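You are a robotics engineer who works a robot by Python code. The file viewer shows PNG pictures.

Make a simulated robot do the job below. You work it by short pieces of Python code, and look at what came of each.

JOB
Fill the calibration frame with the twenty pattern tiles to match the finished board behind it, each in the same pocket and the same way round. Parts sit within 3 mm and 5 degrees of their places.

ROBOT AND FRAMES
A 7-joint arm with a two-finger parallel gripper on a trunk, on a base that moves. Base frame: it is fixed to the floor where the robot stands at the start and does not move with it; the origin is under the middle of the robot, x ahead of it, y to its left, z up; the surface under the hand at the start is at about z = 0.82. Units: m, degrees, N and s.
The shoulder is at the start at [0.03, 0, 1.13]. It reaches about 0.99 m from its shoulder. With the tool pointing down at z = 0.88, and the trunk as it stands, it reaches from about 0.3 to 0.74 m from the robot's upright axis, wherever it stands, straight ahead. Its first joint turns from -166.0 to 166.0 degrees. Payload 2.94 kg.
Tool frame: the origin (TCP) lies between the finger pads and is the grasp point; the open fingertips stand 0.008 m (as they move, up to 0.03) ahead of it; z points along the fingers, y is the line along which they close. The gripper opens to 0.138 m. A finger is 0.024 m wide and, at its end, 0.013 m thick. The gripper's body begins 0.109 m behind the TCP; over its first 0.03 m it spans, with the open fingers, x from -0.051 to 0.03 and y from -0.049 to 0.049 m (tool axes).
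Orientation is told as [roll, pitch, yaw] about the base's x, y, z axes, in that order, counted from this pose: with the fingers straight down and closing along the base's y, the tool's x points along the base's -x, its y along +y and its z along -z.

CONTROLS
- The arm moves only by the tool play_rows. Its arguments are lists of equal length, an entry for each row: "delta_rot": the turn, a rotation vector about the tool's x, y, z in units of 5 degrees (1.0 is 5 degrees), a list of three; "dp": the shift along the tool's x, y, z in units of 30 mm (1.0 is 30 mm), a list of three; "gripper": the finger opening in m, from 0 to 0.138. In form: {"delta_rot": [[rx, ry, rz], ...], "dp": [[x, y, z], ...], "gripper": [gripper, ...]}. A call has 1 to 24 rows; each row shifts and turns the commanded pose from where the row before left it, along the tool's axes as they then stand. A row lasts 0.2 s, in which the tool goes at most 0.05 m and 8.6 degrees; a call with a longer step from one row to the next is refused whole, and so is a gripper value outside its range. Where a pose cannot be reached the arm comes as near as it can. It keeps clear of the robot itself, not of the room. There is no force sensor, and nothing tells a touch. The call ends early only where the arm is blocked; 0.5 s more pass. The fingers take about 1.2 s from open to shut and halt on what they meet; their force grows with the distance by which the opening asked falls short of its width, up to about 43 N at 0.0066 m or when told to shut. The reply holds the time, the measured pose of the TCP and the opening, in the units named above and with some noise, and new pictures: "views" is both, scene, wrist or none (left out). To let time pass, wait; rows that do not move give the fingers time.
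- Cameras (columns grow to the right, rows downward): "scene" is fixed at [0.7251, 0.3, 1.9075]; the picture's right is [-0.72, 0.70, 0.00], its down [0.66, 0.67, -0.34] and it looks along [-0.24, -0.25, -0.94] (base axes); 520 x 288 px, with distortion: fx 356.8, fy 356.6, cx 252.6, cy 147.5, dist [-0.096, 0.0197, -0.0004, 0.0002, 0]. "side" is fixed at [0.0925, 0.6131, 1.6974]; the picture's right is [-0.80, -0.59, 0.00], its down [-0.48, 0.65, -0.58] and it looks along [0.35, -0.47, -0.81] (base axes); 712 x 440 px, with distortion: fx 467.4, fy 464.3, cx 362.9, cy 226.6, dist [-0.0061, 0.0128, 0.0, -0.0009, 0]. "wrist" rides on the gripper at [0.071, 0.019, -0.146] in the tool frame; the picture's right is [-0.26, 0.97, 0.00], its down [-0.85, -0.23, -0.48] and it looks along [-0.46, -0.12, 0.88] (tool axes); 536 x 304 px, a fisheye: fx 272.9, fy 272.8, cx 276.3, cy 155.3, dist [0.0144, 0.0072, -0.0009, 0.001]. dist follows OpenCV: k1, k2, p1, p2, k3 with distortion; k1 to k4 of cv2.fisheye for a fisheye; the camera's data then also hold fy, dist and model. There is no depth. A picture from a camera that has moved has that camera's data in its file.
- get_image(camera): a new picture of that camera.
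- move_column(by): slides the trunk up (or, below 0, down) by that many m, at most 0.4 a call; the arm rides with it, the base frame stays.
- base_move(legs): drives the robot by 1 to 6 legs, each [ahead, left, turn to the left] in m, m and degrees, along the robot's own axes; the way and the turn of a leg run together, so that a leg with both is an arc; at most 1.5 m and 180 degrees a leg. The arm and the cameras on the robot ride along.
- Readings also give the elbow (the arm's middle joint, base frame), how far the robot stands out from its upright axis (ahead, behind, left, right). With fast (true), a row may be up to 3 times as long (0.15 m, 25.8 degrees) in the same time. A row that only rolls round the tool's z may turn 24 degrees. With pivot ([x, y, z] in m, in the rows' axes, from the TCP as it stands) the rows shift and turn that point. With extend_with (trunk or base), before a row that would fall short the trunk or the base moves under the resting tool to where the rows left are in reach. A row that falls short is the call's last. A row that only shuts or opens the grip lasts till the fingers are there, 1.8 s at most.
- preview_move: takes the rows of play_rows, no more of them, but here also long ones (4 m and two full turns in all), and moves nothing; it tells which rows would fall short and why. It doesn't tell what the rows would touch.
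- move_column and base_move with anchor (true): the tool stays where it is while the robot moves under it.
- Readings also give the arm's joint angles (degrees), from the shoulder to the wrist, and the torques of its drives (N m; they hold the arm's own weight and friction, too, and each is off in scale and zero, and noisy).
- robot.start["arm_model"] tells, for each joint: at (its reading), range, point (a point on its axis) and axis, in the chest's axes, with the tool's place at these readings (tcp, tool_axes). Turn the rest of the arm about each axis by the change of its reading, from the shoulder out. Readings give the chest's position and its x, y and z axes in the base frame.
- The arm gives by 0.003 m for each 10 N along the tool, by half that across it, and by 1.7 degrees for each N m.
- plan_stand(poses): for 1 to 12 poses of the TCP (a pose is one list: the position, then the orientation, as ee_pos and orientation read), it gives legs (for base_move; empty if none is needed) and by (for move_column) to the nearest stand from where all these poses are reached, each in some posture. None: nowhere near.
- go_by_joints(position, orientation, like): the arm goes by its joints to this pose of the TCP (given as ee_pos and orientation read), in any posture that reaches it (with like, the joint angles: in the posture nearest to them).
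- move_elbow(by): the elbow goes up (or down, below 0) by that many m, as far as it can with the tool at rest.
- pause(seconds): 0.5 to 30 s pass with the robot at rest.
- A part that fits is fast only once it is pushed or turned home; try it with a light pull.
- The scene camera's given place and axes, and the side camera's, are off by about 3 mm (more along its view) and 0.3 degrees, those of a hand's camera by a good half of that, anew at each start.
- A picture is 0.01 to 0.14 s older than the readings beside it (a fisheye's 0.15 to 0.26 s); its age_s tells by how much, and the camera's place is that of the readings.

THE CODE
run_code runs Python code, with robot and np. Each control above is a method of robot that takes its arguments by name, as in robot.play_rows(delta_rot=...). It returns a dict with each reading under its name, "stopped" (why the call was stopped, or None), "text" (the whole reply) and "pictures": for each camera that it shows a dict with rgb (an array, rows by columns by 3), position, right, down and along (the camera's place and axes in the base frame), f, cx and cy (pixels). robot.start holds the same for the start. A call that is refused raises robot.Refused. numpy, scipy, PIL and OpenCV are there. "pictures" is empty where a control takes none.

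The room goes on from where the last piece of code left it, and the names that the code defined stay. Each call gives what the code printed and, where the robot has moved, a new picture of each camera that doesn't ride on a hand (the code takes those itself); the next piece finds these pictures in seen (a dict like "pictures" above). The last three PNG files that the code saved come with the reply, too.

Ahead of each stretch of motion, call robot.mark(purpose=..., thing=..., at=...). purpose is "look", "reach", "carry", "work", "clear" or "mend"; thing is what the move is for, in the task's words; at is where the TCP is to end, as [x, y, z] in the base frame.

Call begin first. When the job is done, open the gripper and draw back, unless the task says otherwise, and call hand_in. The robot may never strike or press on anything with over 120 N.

Request:
begin()

```text
The code runs in /workdir/runs/start0.
clock: 0.0
ee_pos: [0.4106, 0.1356, 1.1628]
orientation: [0.0, -0.1, 0.0]
finger_gap: 0.1379
joint angles: [-29.9, 3.6, -10.8, 100.4, 0.7, 76.1, 19.0]
joint torques: [1.03, -9.92, -0.14, -7.24, 0.12, -0.04, -0.05]
elbow: [0.0834, 0.023, 1.4873]
trunk travel left (down, up): [-0.35, 0.104]
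robot x, y, heading: [0.0026, 0.0011, -0.2]
stands out: [0.462, 0.283, 0.283, 0.283]
chest position: [-0.0007, -0.0, 1.1291]
chest axes: [[1.0, 0.0, 0.0], [0.0, 1.0, 0.0], [0.0, 0.0, 1.0]]
at 0 s; pictures: scene, side
```

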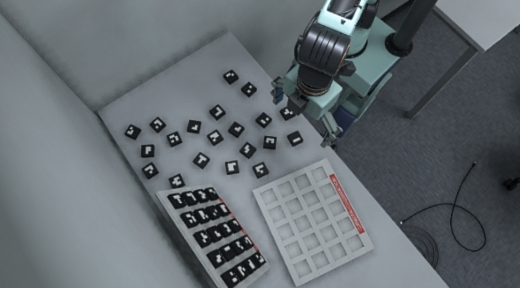

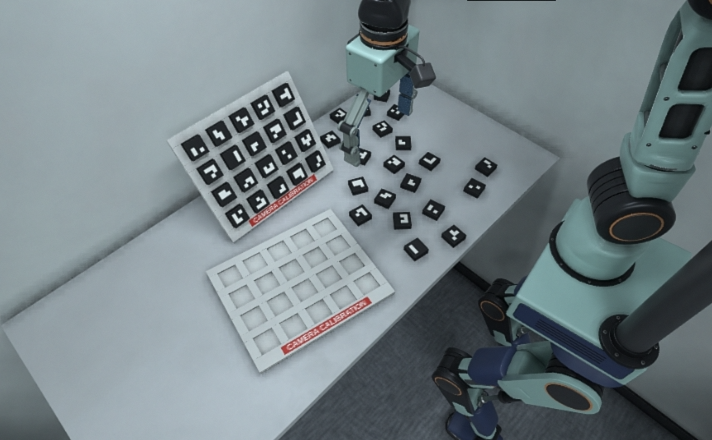

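```python
import cv2, json
from PIL import Image
print(robot.start.keys())
print({k:v for k,v in robot.start.items() if k not in('pictures',)})
for c,p in robot.start['pictures'].items(): print(c,{k:v for k,v in p.items() if k!='rgb'})
P={}
for c in ['scene','side','wrist']:
    r=robot.get_image(camera=c)
    print(r.keys())
    p=r['pictures'][c]; P[c]=p
    print(c,{k:v for k,v in p.items() if k!='rgb'})
    Image.fromarray(p['rgb']).resize((p['rgb'].shape[1]*3,p['rgb'].shape[0]*3),Image.BICUBIC).save(c+'_0.png')
```

```text
dict_keys(['stopped', 'text', 'clock', 'ee_pos', 'orientation', 'finger_gap', 'joint angles', 'joint torques', 'elbow', 'trunk travel left (down, up)', 'robot x, y, heading', 'stands out', 'chest position', 'chest axes', 'pictures', 'arm_model'])
{'stopped': None, 'text': 'clock: 0.0\nee_pos: [0.4106, 0.1356, 1.1628]\norientation: [0.0, -0.1, 0.0]\nfinger_gap: 0.1379\njoint angles: [-29.9, 3.6, -10.8, 100.4, 0.7, 76.1, 19.0]\njoint torques: [1.03, -9.92, -0.14, -7.24, 0.12, -0.04, -0.05]\nelbow: [0.0834, 0.023, 1.4873]\ntrunk travel left (down, up): [-0.35, 0.104]\nrobot x, y, heading: [0.0026, 0.0011, -0.2]\nstands out: [0.462, 0.283, 0.283, 0.283]\nchest position: [-0.0007, -0.0, 1.1291]\nchest axes: [[1.0, 0.0, 0.0], [0.0, 1.0, 0.0], [0.0, 0.0, 1.0]]', 'clock': 0.0, 'ee_pos': [0.4106, 0.1356, 1.1628], 'orientation': [0.0, -0.1, 0.0], 'finger_gap': 0.1379, 'joint angles': [-29.9, 3.6, -10.8, 100.4, 0.7, 76.1, 19.0], 'joint torques': [1.03, -9.92, -0.14, -7.24, 0.12, -0.04, -0.05], 'elbow': [0.0834, 0.023, 1.4873], 'trunk travel left (down, up)': [-0.35, 0.104], 'robot x, y, heading': [0.0026, 0.0011, -0.2], 'stands out': [0.462, 0.283, 0.283, 0.283], 'chest position': [-0.0007, -0.0, 1.1291], 'chest axes': [[1.0, 0.0, 0.0], [0.0, 1.0, 0.0], [0.0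, 0.0, 1.0]], 'arm_model': {'at': [-29.92, 3.57, -10.79, 100.42, 0.7, 76.08, 18.98], 'range': [[-164.0, 164.0], [-84.0, 118.0], [-147.0, 147.0], [2.0, 147.0], [-164.0, 164.0], [-115.0, 115.0], [-172.0, 172.0]], 'point': [[0.03, 0.0, -0.14], [0.03, 0.0, 0.0], [0.0358, 0.0034, 0.1078], [0.0817, 0.0223, 0.3572], [0.1921, 0.0608, 0.3634], [0.4106, 0.1359, 0.3062], [0.4106, 0.1359, 0.2362]], 'axis': [[0.0, 0.0, -1.0], [-0.4988, 0.8667, 0.0], [0.0539, 0.031, 0.9981], [-0.328, 0.9446, -0.0116], [0.9178, 0.3157, -0.2407], [-0.3253, 0.9456, 0.0001], [-0.0002, 0.0001, -1.0]], 'slides': [False, False, False, False, False, False, False], 'tcp': [0.4105, 0.1359, 0.0342], 'tool_axes': [[-1.0, 0.0, 0.0002], [0.0, 1.0, 0.0001], [-0.0002, 0.0001, -1.0]]}}
scene {'position': array([0.7251, 0.3   , 1.9075]), 'right': array([-0.7163,  0.6978,  0.    ]), 'down': array([ 0.6552,  0.6725, -0.3443]), 'along': array([-0.2402, -0.2466, -0.9389]), 'f': 356.8, 'cx': 252.6, 'cy': 147.5, 'fy': 356.6, 'dist': array([-0.096 ,  0.0197, -0.0004,  0.0002,  0.    ]), 'model': 'radial', 'age_s': 0.038}
wrist {'position': array([0.3396, 0.1555, 1.309 ]), 'right': array([2.617e-01, 9.651e-01, 4.000e-04]), 'down': array([ 0.8483, -0.2302,  0.4768]), 'along': array([ 0.4602, -0.1245, -0.879 ]), 'f': 272.9, 'cx': 276.3, 'cy': 155.3, 'fy': 272.8, 'dist': array([ 0.0144,  0.0072, -0.0009,  0.001 ]), 'model': 'fisheye', 'age_s': 0.235}
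side {'position': array([0.0925, 0.6131, 1.6974]), 'right': array([-0.8046, -0.5938,  0.    ]), 'down': array([-0.4826,  0.654 , -0.5825]), 'along': array([ 0.3459, -0.4687, -0.8128]), 'f': 467.4, 'cx': 362.9, 'cy': 226.6, 'fy': 464.3, 'dist': array([-0.0061,  0.0128,  0.    , -0.0009,  0.    ]), 'model': 'radial', 'age_s': 0.035}
dict_keys(['stopped', 'text', 'taken', 'pictures'])
scene {'position': array([0.7251, 0.3   , 1.9075]), 'right': array([-0.7163,  0.6978,  0.    ]), 'down': array([ 0.6552,  0.6725, -0.3443]), 'along': array([-0.2402, -0.2466, -0.9389]), 'f': 356.8, 'cx': 252.6, 'cy': 147.5, 'fy': 356.6, 'dist': array([-0.096 ,  0.0197, -0.0004,  0.0002,  0.    ]), 'model': 'radial', 'age_s': 0.038}
dict_keys(['stopped', 'text', 'taken', 'pictures'])
side {'position': array([0.0925, 0.6131, 1.6974]), 'right': array([-0.8046, -0.5938,  0.    ]), 'down': array([-0.4826,  0.654 , -0.5825]), 'along': array([ 0.3459, -0.4687, -0.8128]), 'f': 467.4, 'cx': 362.9, 'cy': 226.6, 'fy': 464.3, 'dist': array([-0.0061,  0.0128,  0.    , -0.0009,  0.    ]), 'model': 'radial', 'age_s': 0.035}
dict_keys(['stopped', 'text', 'taken', 'pictures'])
wrist {'position': array([0.3396, 0.1555, 1.309 ]), 'right': array([2.617e-01, 9.651e-01, 4.000e-04]), 'down': array([ 0.8483, -0.2302,  0.4768]), 'along': array([ 0.4602, -0.1245, -0.879 ]), 'f': 272.9, 'cx': 276.3, 'cy': 155.3, 'fy': 272.8, 'dist': array([ 0.0144,  0.0072, -0.0009,  0.001 ]), 'model': 'fisheye', 'age_s': 0.235}
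at 0 s; pictures: scene_0.png, wrist_0.png
```

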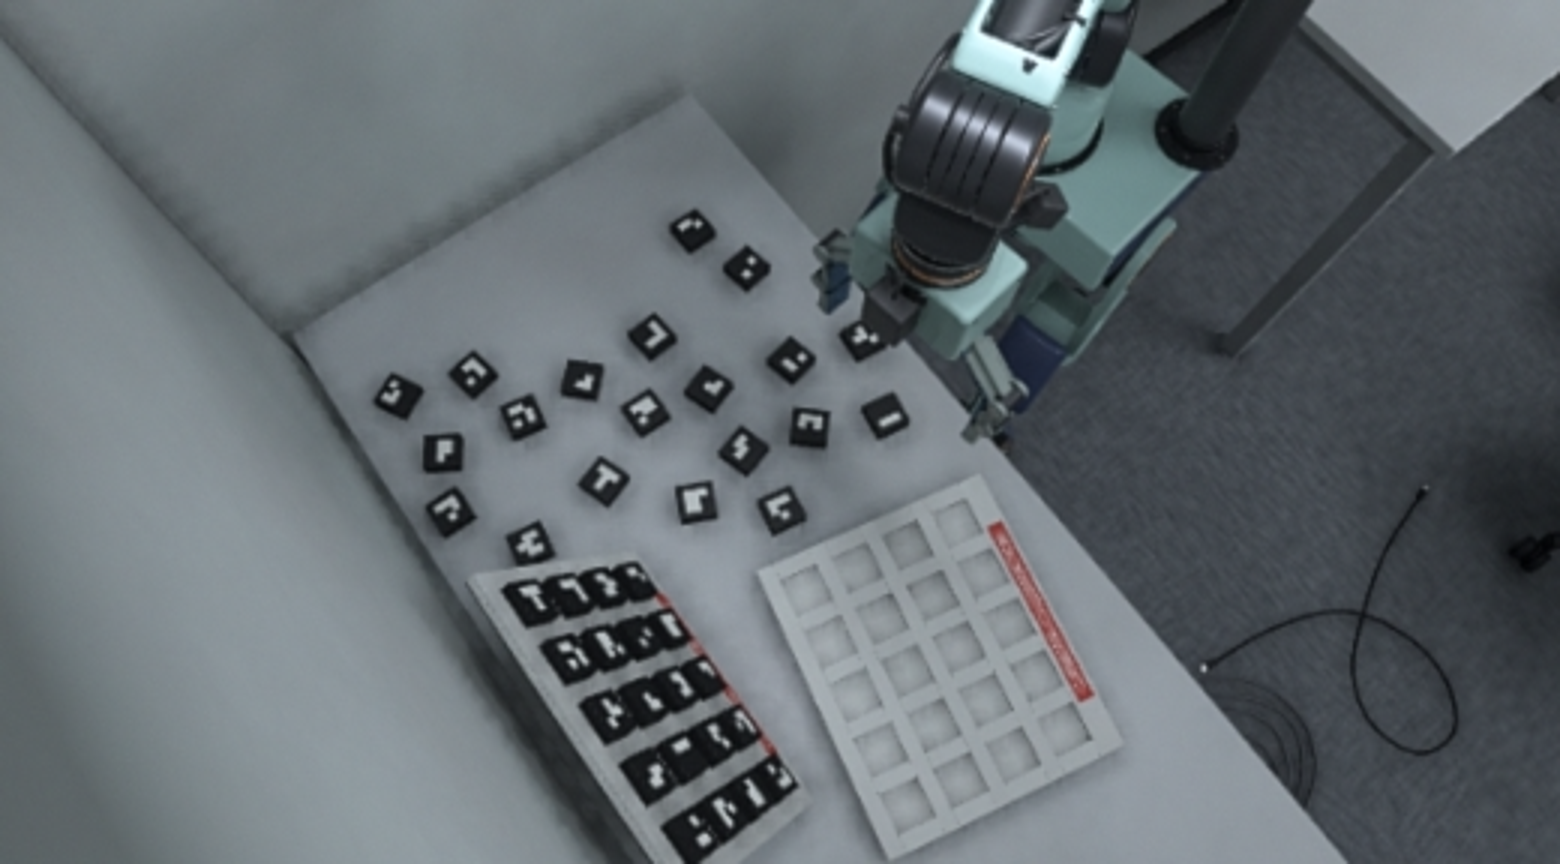

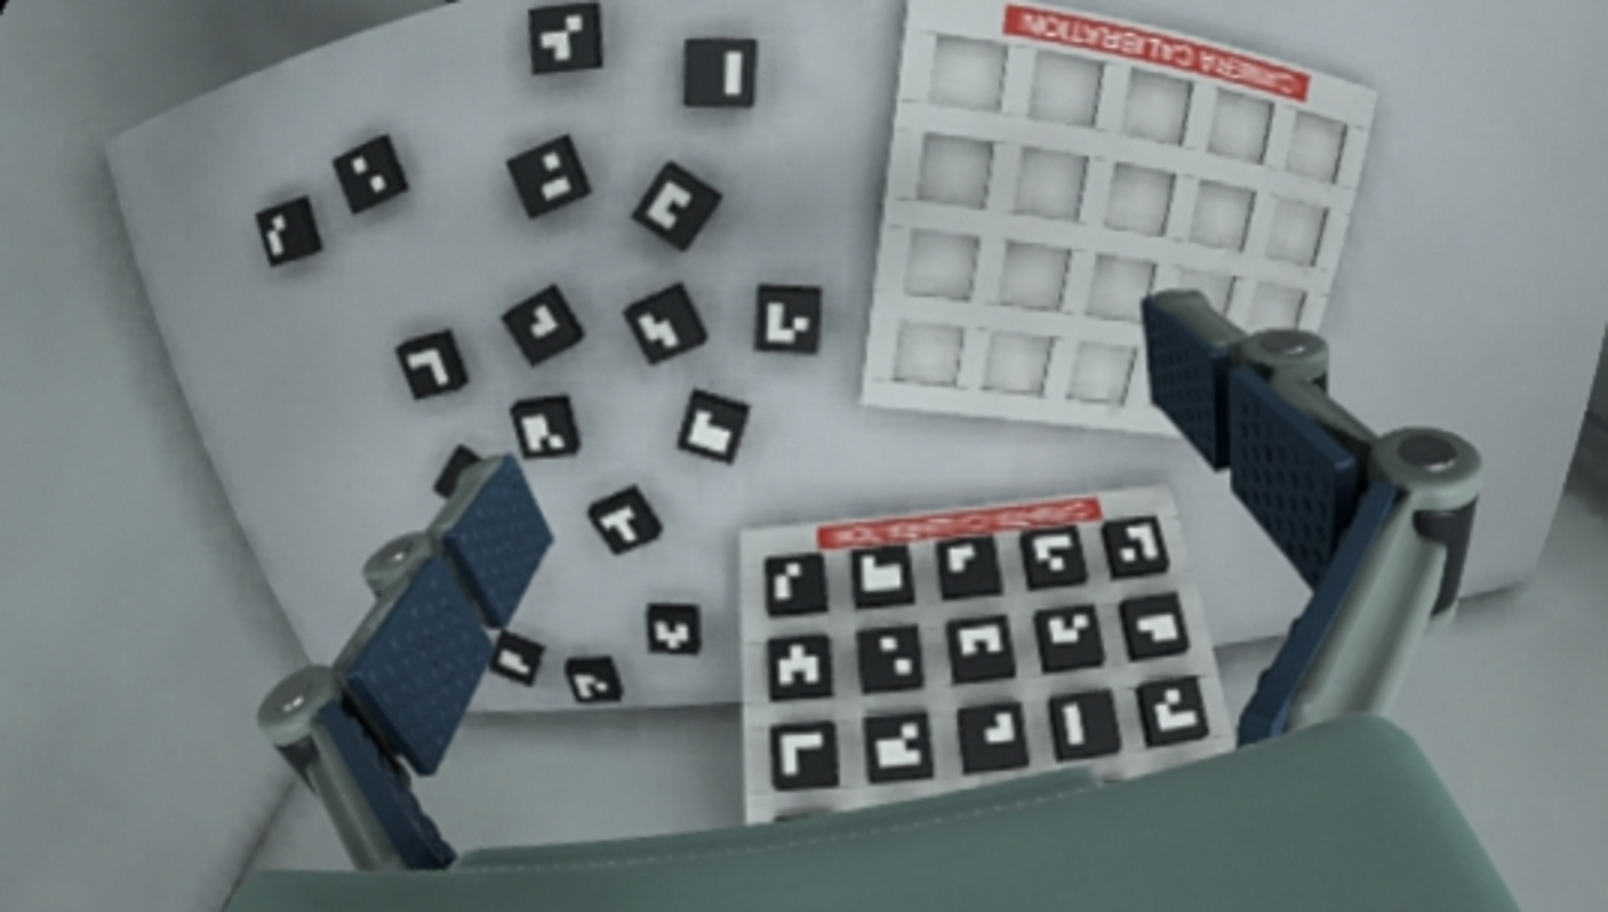

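```python
def grab(c,n=6):
    ps=[robot.get_image(camera=c)['pictures'][c] for _ in range(n)]
    p=dict(ps[-1]); p['rgb']=np.mean([q['rgb'].astype(np.float32) for q in ps],0)
    for k in ['position','right','down','along']:
        p[k]=np.mean([q[k] for q in ps],0)
    return p
def Rcam(p):
    R=np.array([p['right'],p['down'],p['along']],float)
    U,_,V=np.linalg.svd(R); return U@V
def proj(p,X):
    X=np.asarray(X,float); sh=X.shape[:-1]
    c=(X.reshape(-1,3)-p['position'])@Rcam(p).T
    d=p['dist']
    if p['model']=='fisheye':
        r=np.hypot(c[:,0],c[:,1]); th=np.arctan2(r,c[:,2])
        td=th*(1+d[0]*th**2+d[1]*th**4+d[2]*th**6+d[3]*th**8)
        s=td/np.maximum(r,1e-12); x=c[:,0]*s; y=c[:,1]*s
    else:
        a=c[:,0]/c[:,2]; b=c[:,1]/c[:,2]; r2=a*a+b*b
        k=1+d[0]*r2+d[1]*r2**2+d[4]*r2**3
        x=a*k+2*d[2]*a*b+d[3]*(r2+2*a*a); y=b*k+d[2]*(r2+2*b*b)+2*d[3]*a*b
    return np.stack([p['f']*x+p['cx'],p['fy']*y+p['cy']],-1).reshape(*sh,2)
def ray(p,uv):
    uv=np.asarray(uv,float).reshape(-1,2)
    K=np.array([[p['f'],0,p['cx']],[0,p['fy'],p['cy']],[0,0,1]])
    if p['model']=='fisheye':
        x=(uv[:,0]-p['cx'])/p['f']; y=(uv[:,1]-p['cy'])/p['fy']; td=np.hypot(x,y); th=td.copy(); d=p['dist']
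        for _ in range(20): th=td/(1+d[0]*th**2+d[1]*th**4+d[2]*th**6+d[3]*th**8)
        s=np.sin(th)/np.maximum(td,1e-12); c=np.stack([x*s,y*s,np.cos(th)],-1)
    else:
        n=cv2.undistortPointsIter(uv.reshape(-1,1,2),K,np.array(p['dist']),None,None,(3,50,1e-10)).reshape(-1,2)
        c=np.c_[n,np.ones(len(n))]; c/=np.linalg.norm(c,axis=1)[:,None]
    return c@Rcam(p)
def onz(p,uv,z):
    r=ray(p,uv); return p['position']+r*((z-p['position'][2])/r[:,2])[:,None]
def sample(p,X,interp=cv2.INTER_CUBIC):
    uv=proj(p,X).astype(np.float32)
    return cv2.remap(p['rgb'].astype(np.float32),uv[...,0],uv[...,1],interp)
def ortho(p,z,x0,x1,y0,y1,res):
    xs=np.arange(x1,x0,-res); ys=np.arange(y1,y0,-res)
    X=np.stack(list(np.meshgrid(xs,ys,indexing='ij'))+[np.full((len(xs),len(ys)),z)],-1)
    return sample(p,X)
def save(n,im,k=1):
    im=np.clip(im,0,255).astype(np.uint8)
    if k!=1: im=cv2.resize(im,None,fx=k,fy=k,interpolation=cv2.INTER_CUBIC)
    Image.fromarray(im).save(n)
A0={c:grab(c,10) for c in ['scene','side','wrist']}
save('a.png',A0['side']['rgb'][50:390,150:570],4)
save('b.png',ortho(A0['wrist'],0.835,0.2,0.95,-0.5,0.5,0.0007))
save('c.png',ortho(A0['scene'],0.835,0.2,0.95,-0.5,0.5,0.0007))
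```

```text
at 0 s; pictures: a.png, b.png, c.png
```

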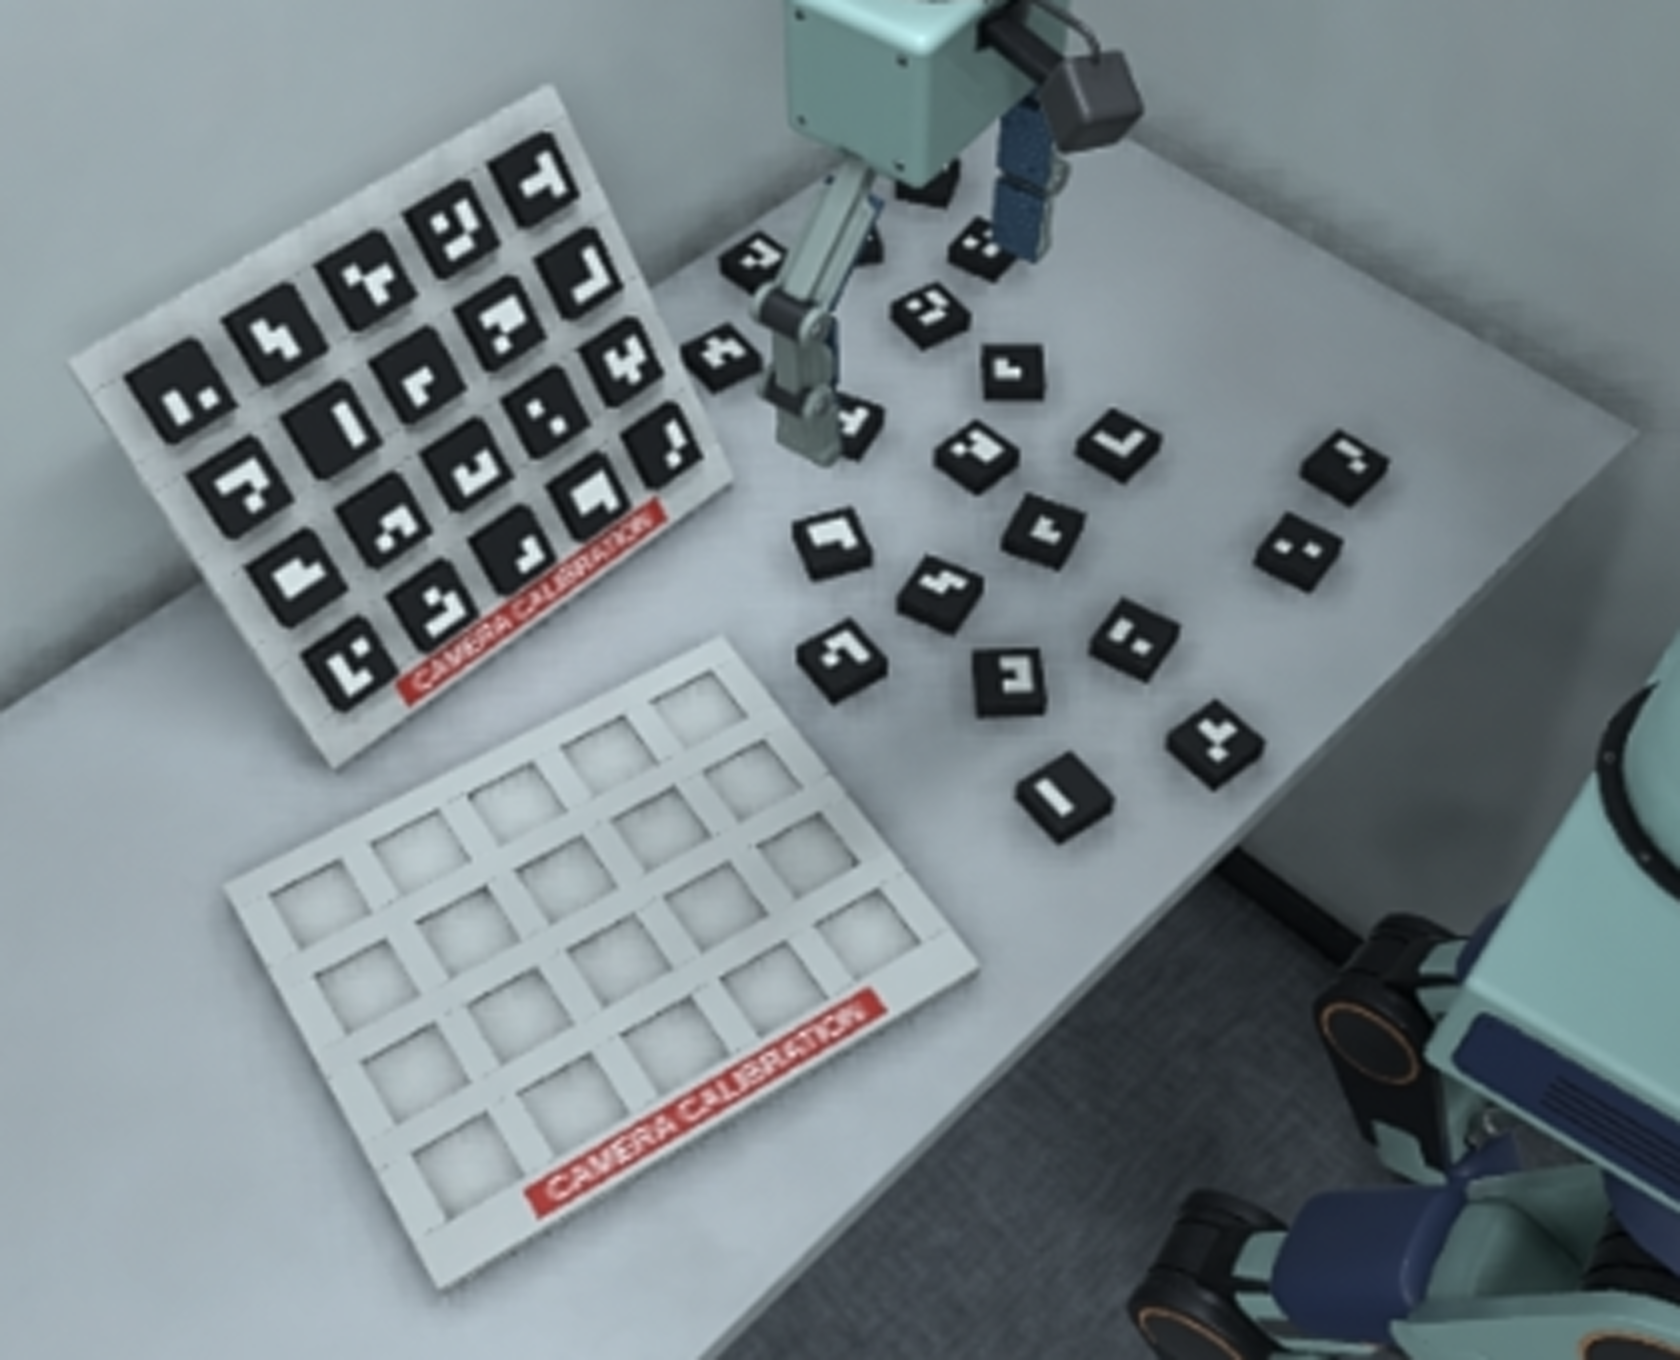

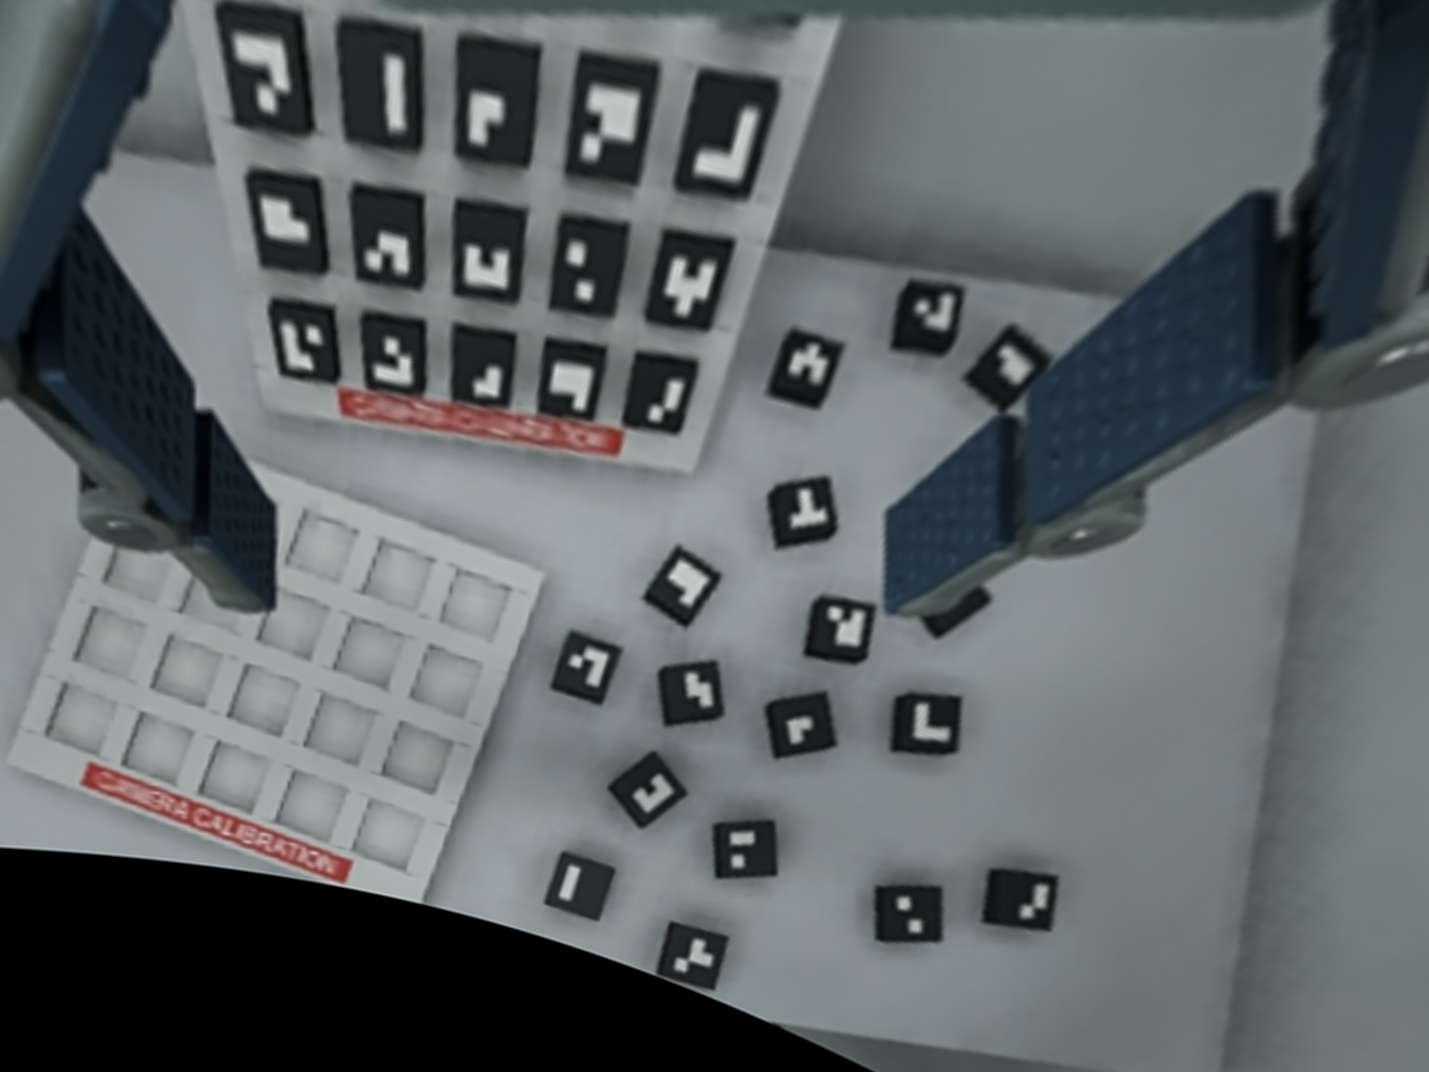

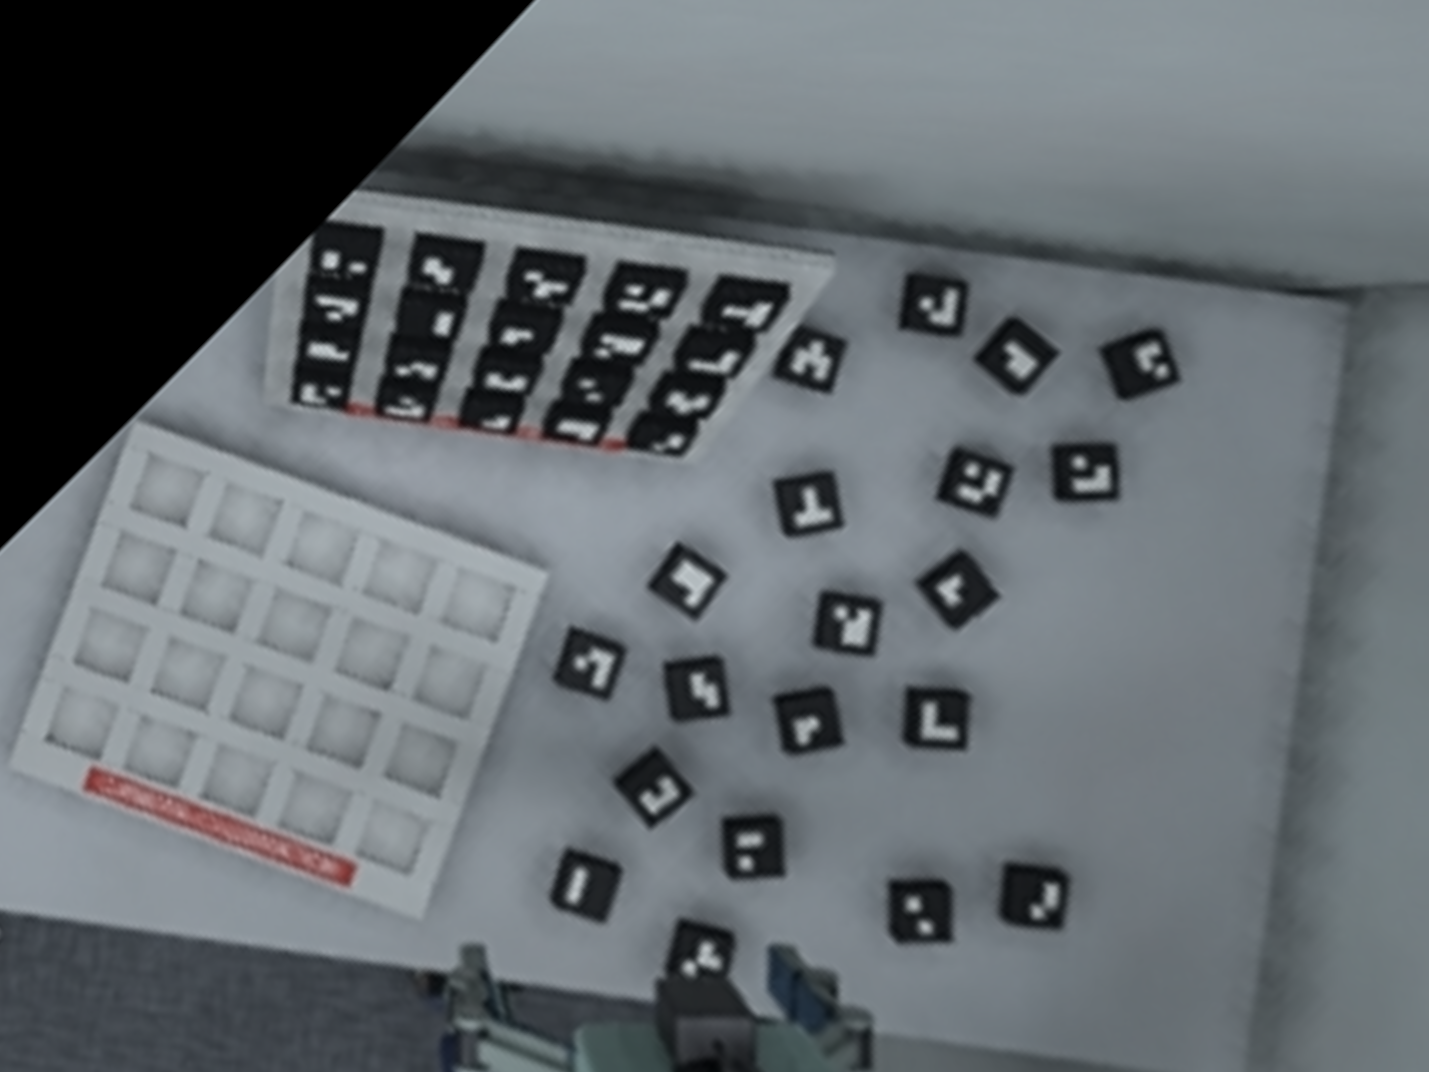

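```python
def tri(obs):
    M=np.zeros((3,3)); b=np.zeros(3); L=[]
    for p,uv in obs:
        r=ray(p,uv)[0]; Q=np.eye(3)-np.outer(r,r); M+=Q; b+=Q@p['position']; L.append((Q,p['position']))
    X=np.linalg.solve(M,b); return X,[float(np.linalg.norm(Q@(X-o))) for Q,o in L]
sd=lambda u,v:((u+.5)/4-.5+150,(v+.5)/4-.5+50)
t3=lambda u,v:((u+.5)/3-.5,(v+.5)/3-.5)
S,C,W=A0['side'],A0['scene'],A0['wrist']
print('board BR',tri([(S,sd(733,483)),(W,t3(741,530))]))
print('board BL',tri([(S,sd(335,770)),(W,t3(1168,486)),(C,t3(808,798))]))
print('board TR',tri([(S,sd(552,86)),(C,t3(480,575))]))
print('frame far right',tri([(S,sd(722,636)),(W,t3(863,403)),(C,t3(757,573))]))
print('frame near left',tri([(S,sd(440,1288)),(W,t3(1377,92)),(C,t3(1122,745))]))
print('frame near right',tri([(S,sd(979,967)),(C,t3(980,476))]))
print('frame far left',tri([(S,sd(222,888)),(C,t3(890,858))]))
print('table corner',tri([(S,sd(1638,432)),(W,t3(106,145)),(C,t3(690,92))]))
print('bar tile',tri([(S,sd(1054,797)),(W,t3(733,73)),(C,t3(890,420))]))
print('board bar',tri([(S,sd(350,424)),(W,t3(1074,724)),(C,t3(683,746))]))
save('a.png',S['rgb'][60:250,160:345],8)
save('b.png',S['rgb'][195:385,195:405],7)
save('c.png',W['rgb'][0:160,270:470],8)
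```

```text
board BR (array([0.62905085, 0.01198538, 0.82157175]), [0.0013016391865885055, 0.0013016391865885448])
board BL (array([0.67013899, 0.31549546, 0.82737913]), [0.002377804587464655, 0.0018525682742808899, 0.004072557391490425])
board TR (array([7.50456177e-01, 9.90151516e-04, 1.05939988e+00]), [0.00041337650930645256, 0.0004133765093063269])
frame far right (array([0.55042575, 0.11954319, 0.83513722]), [0.0012893099296261829, 0.0018713243932539857, 0.0013414002176016786])
frame near left (array([0.41605273, 0.49595469, 0.83422136]), [0.0015338789065492662, 0.0008874768127870201, 0.0018860301712000365])
frame near right (array([0.30867444, 0.20899597, 0.83403277]), [0.001057656559374417, 0.0010576565593745082])
frame far left (array([0.65534223, 0.40760802, 0.83771508]), [0.00317902734885112, 0.003179027348851033])
table corner (array([ 0.18612182, -0.37532568,  0.81767308]), [0.002418171396105229, 0.0048236251605144114, 0.005619353535954698])
bar tile (array([0.33294529, 0.10088434, 0.83999391]), [0.0011561030388243894, 0.0013482649242514558, 0.0023078831520317736])
board bar (array([0.72404201, 0.20539652, 0.97601373]), [0.002013998248995015, 0.0017338280449083199, 0.001098074922627041])
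at 0 s; pictures: a.png, b.png, c.png
```

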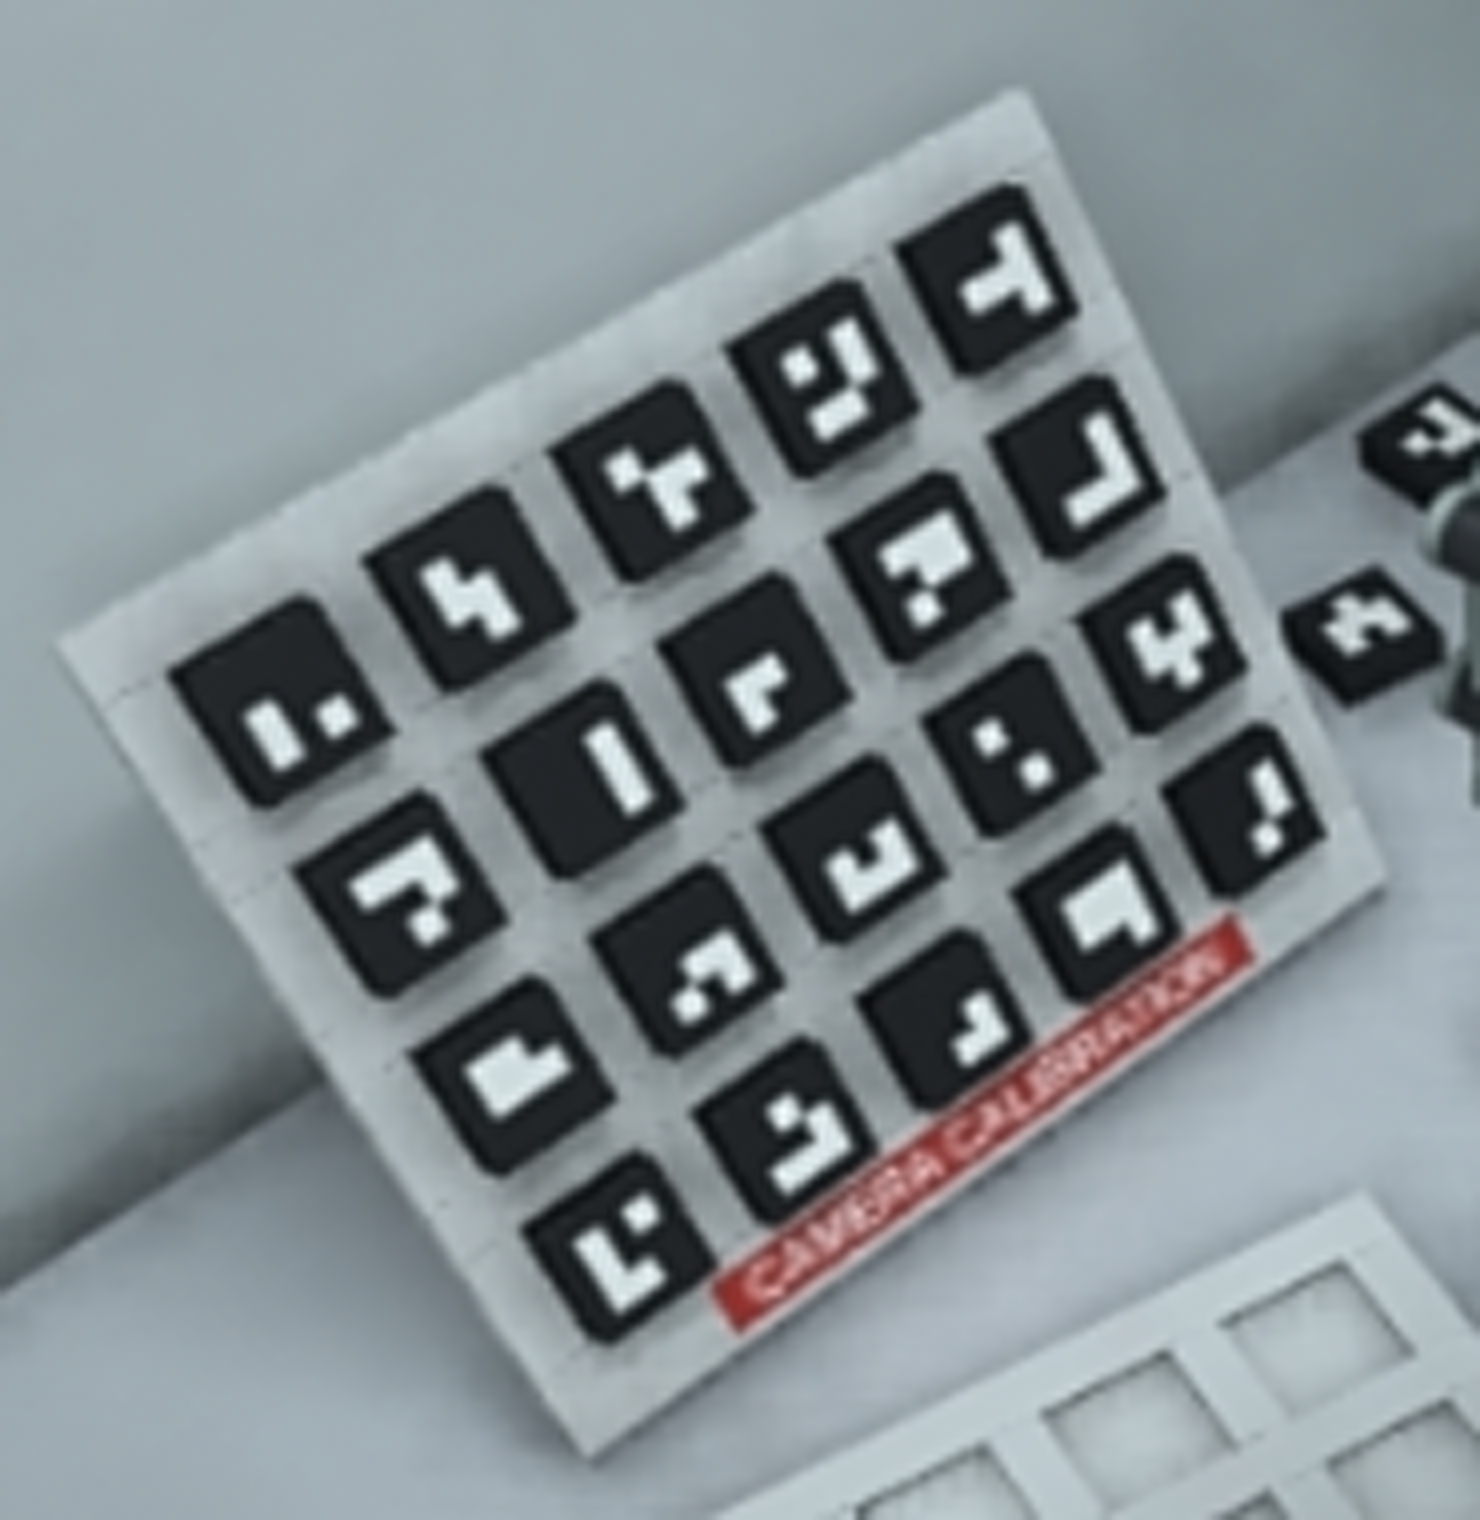

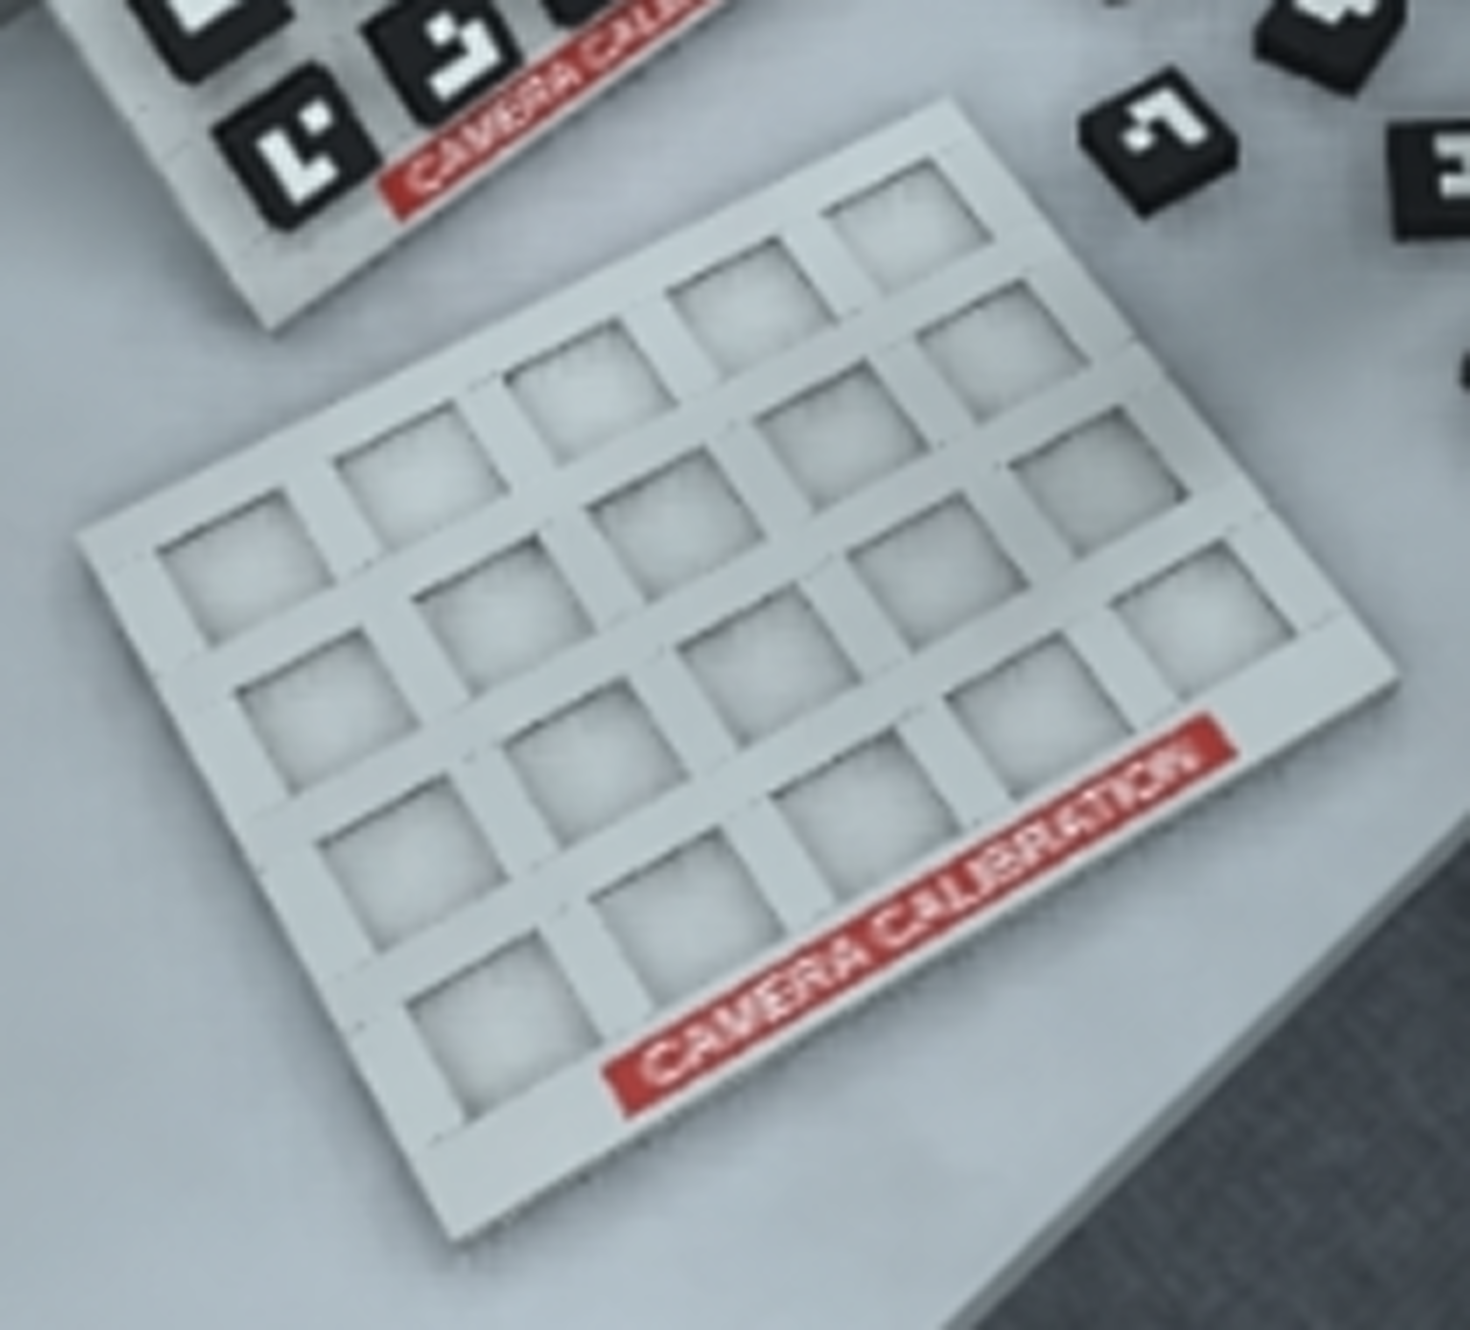

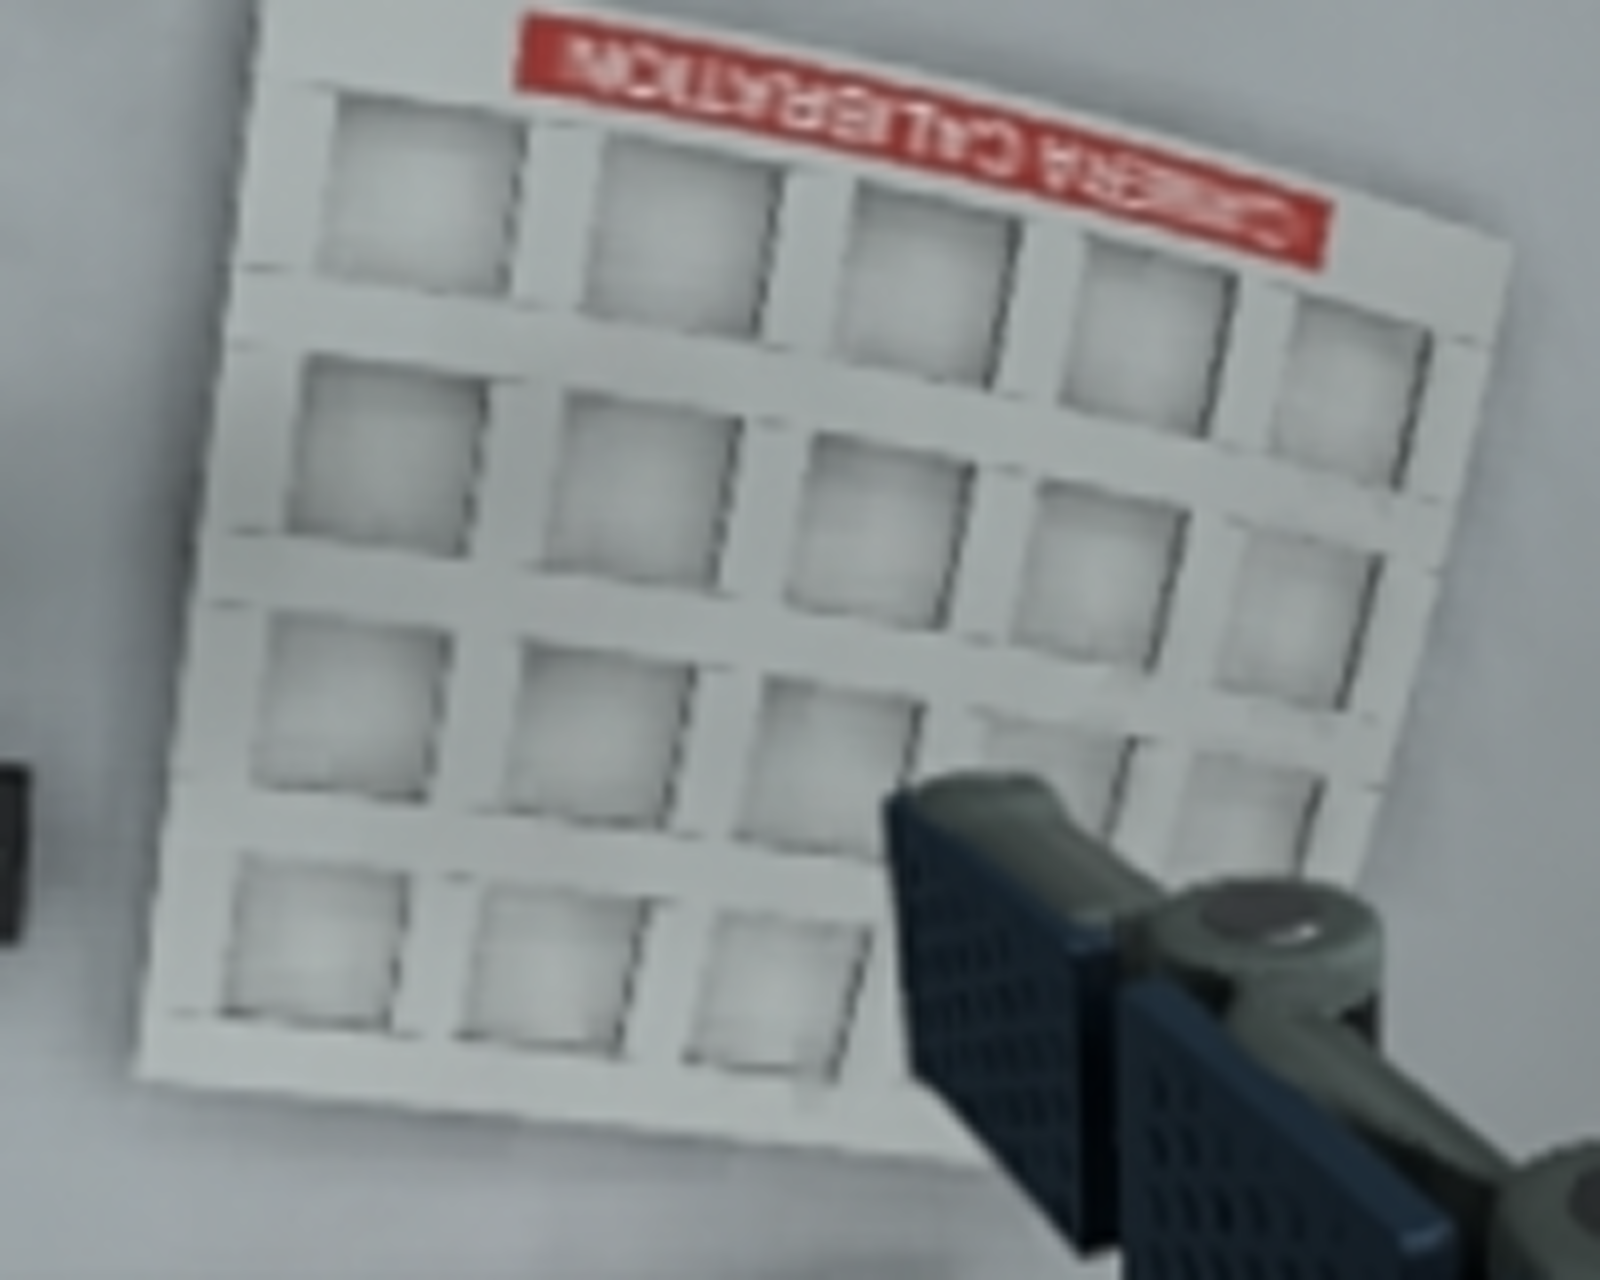

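```python
import os
print(os.cpu_count())
from scipy.special import ndtr
from scipy.optimize import least_squares, linear_sum_assignment
from scipy.spatial import ConvexHull
from scipy.spatial.transform import Rotation as Rot
PAT="""000100101 100110010 100011010 101001110 001111001
111001010 001001001 000110100 111011100 001001111
110111000 000011101 000101111 100000010 101111010
101100110 010001111 000001011 111111001 001001010""".split()
PAT=[np.array([int(c) for c in s]).reshape(3,3) for s in PAT]
# tile frame: +x = pattern 'up' (away from robot in the frame), +y = pattern left, +z normal
_rc={}
def camrays(p):
    key=(p['model'],p['f'])
    if key not in _rc:
        h,w=p['rgb'].shape[:2]
        q=dict(p); q['right']=np.array([1.,0,0]); q['down']=np.array([0,1.,0]); q['along']=np.array([0,0,1.])
        uv=np.stack(np.meshgrid(np.arange(w),np.arange(h)),-1).reshape(-1,2)
        _rc[key]=ray(q,uv).reshape(h,w,3)
    return _rc[key]
def gray(p):
    if 'g' not in p: p['g']=p['rgb'].astype(np.float32).mean(-1)
    return p['g']
def Rz(a):
    a=np.radians(a); c,s=np.cos(a),np.sin(a); return np.array([[c,-s,0],[s,c,0],[0,0,1]])
def boxc(s,h): return np.array([[a*s/2,b*s/2,-c*h] for c in (0,1) for a,b in((1,1),(-1,1),(-1,-1),(1,-1))])
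def roi(p,c,R,s=0.04,h=0.016,m=2.5):
    uv=proj(p,c+boxc(s,h)@R.T); H,Wd=p['rgb'].shape[:2]
    mk=np.zeros((H,Wd),np.uint8)
    cv2.fillConvexPoly(mk,np.round(cv2.convexHull(uv.astype(np.float32))*16).astype(np.int32),1,shift=4)
    d=cv2.distanceTransform(1-mk,cv2.DIST_L2,5)
    ok=d<=m
    if 'mask' in p: ok&=p['mask']
    return np.nonzero(ok)
def layers(o,Rc,rc,f,c,R,B,s,h,cell,sig,dil=0):
    r=rc@Rc@R; oo=(o-c)@R
    t=-oo[2]/r[:,2]; u=oo[0]+t*r[:,0]; v=oo[1]+t*r[:,1]
    gu=t*np.hypot(1,r[:,0]/r[:,2])/f*sig; gv=t*np.hypot(1,r[:,1]/r[:,2])/f*sig
    e=np.array([1.5,.5,-.5,-1.5])*cell
    U=ndtr((e[None]-u[:,None])/gu[:,None]); V=ndtr((e[None]-v[:,None])/gv[:,None])
    U=U[:,:-1]-U[:,1:]; V=V[:,:-1]-V[:,1:]
    wh=((U@B)*V).sum(1) if B is not None else (U[:,:,None]*V[:,None,:]).reshape(-1,9)
    K=boxc(s,h)-oo; n2=K[:,:2]/-K[:,2:3]
    idx=cv2.convexHull((n2-n2.mean(0)).astype(np.float32)*1000,returnPoints=False).ravel()
    Kh=K[idx]; N=np.cross(Kh,np.roll(Kh,-1,0)); N/=np.linalg.norm(N,axis=1)[:,None]
    N*=np.sign(N@(-oo-np.array([0,0,h/2])))[:,None]
    sil=ndtr(((r@N.T)*f+dil)/sig).prod(1)
    return wh,sil,u,v
def resid(g,wh,sil,u,v,ret=False):
    A=np.c_[sil,wh,1-sil,(1-sil)*u*25,(1-sil)*v*25]
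    k=np.linalg.solve(A.T@A+1e-6*np.eye(A.shape[1]),A.T@g)
    return (A@k-g,k) if ret else A@k-g
# rectified board
ex=np.array([0.7505,0.001,1.0594])-np.array([0.629,0.012,0.8216]); ey=np.array([0.670,0.3155,0.8216])-np.array([0.629,0.012,0.8216])
ey/=np.linalg.norm(ey); ex-=ey*(ex@ey); ex/=np.linalg.norm(ex); en=np.cross(ex,ey); print(ex,ey,en)
a,b=np.meshgrid(np.arange(0.29,-0.02,-0.0004),np.arange(0.33,-0.02,-0.0004),indexing='ij')
X=np.array([0.629,0.012,0.8216])+a[...,None]*ex+b[...,None]*ey+en*0.010
save('a.png',np.hstack([sample(S,X),sample(W,X)]))
T0=[(933,303),(1016,355),(1140,362),(810,358),(808,503),(975,482),(1085,472),(687,580),(847,622),(957,588),(590,662),(697,688),(808,720),(936,717),(653,787),(752,846),(586,884),(700,950),(920,910),(1034,895)]
T0=np.array([[0.95-v*0.0007,0.5-u*0.0007] for u,v in T0])
rows=[]
for p in (C,S,W):
    ims=[ortho(p,0.838,x-0.04,x+0.04,y-0.04,y+0.04,0.0005)[:160,:160] for x,y in T0]
    rows.append(ims)
save('b.png',np.vstack([np.hstack(r[:10]) for r in rows]+[np.hstack(r[10:]) for r in rows]))
```

```text
2
[ 0.45200402 -0.0610615   0.88992351] [0.13387456 0.99099829 0.        ] [-0.88191267  0.11913812  0.45610979]
at 0 s; pictures: a.png, b.png
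```

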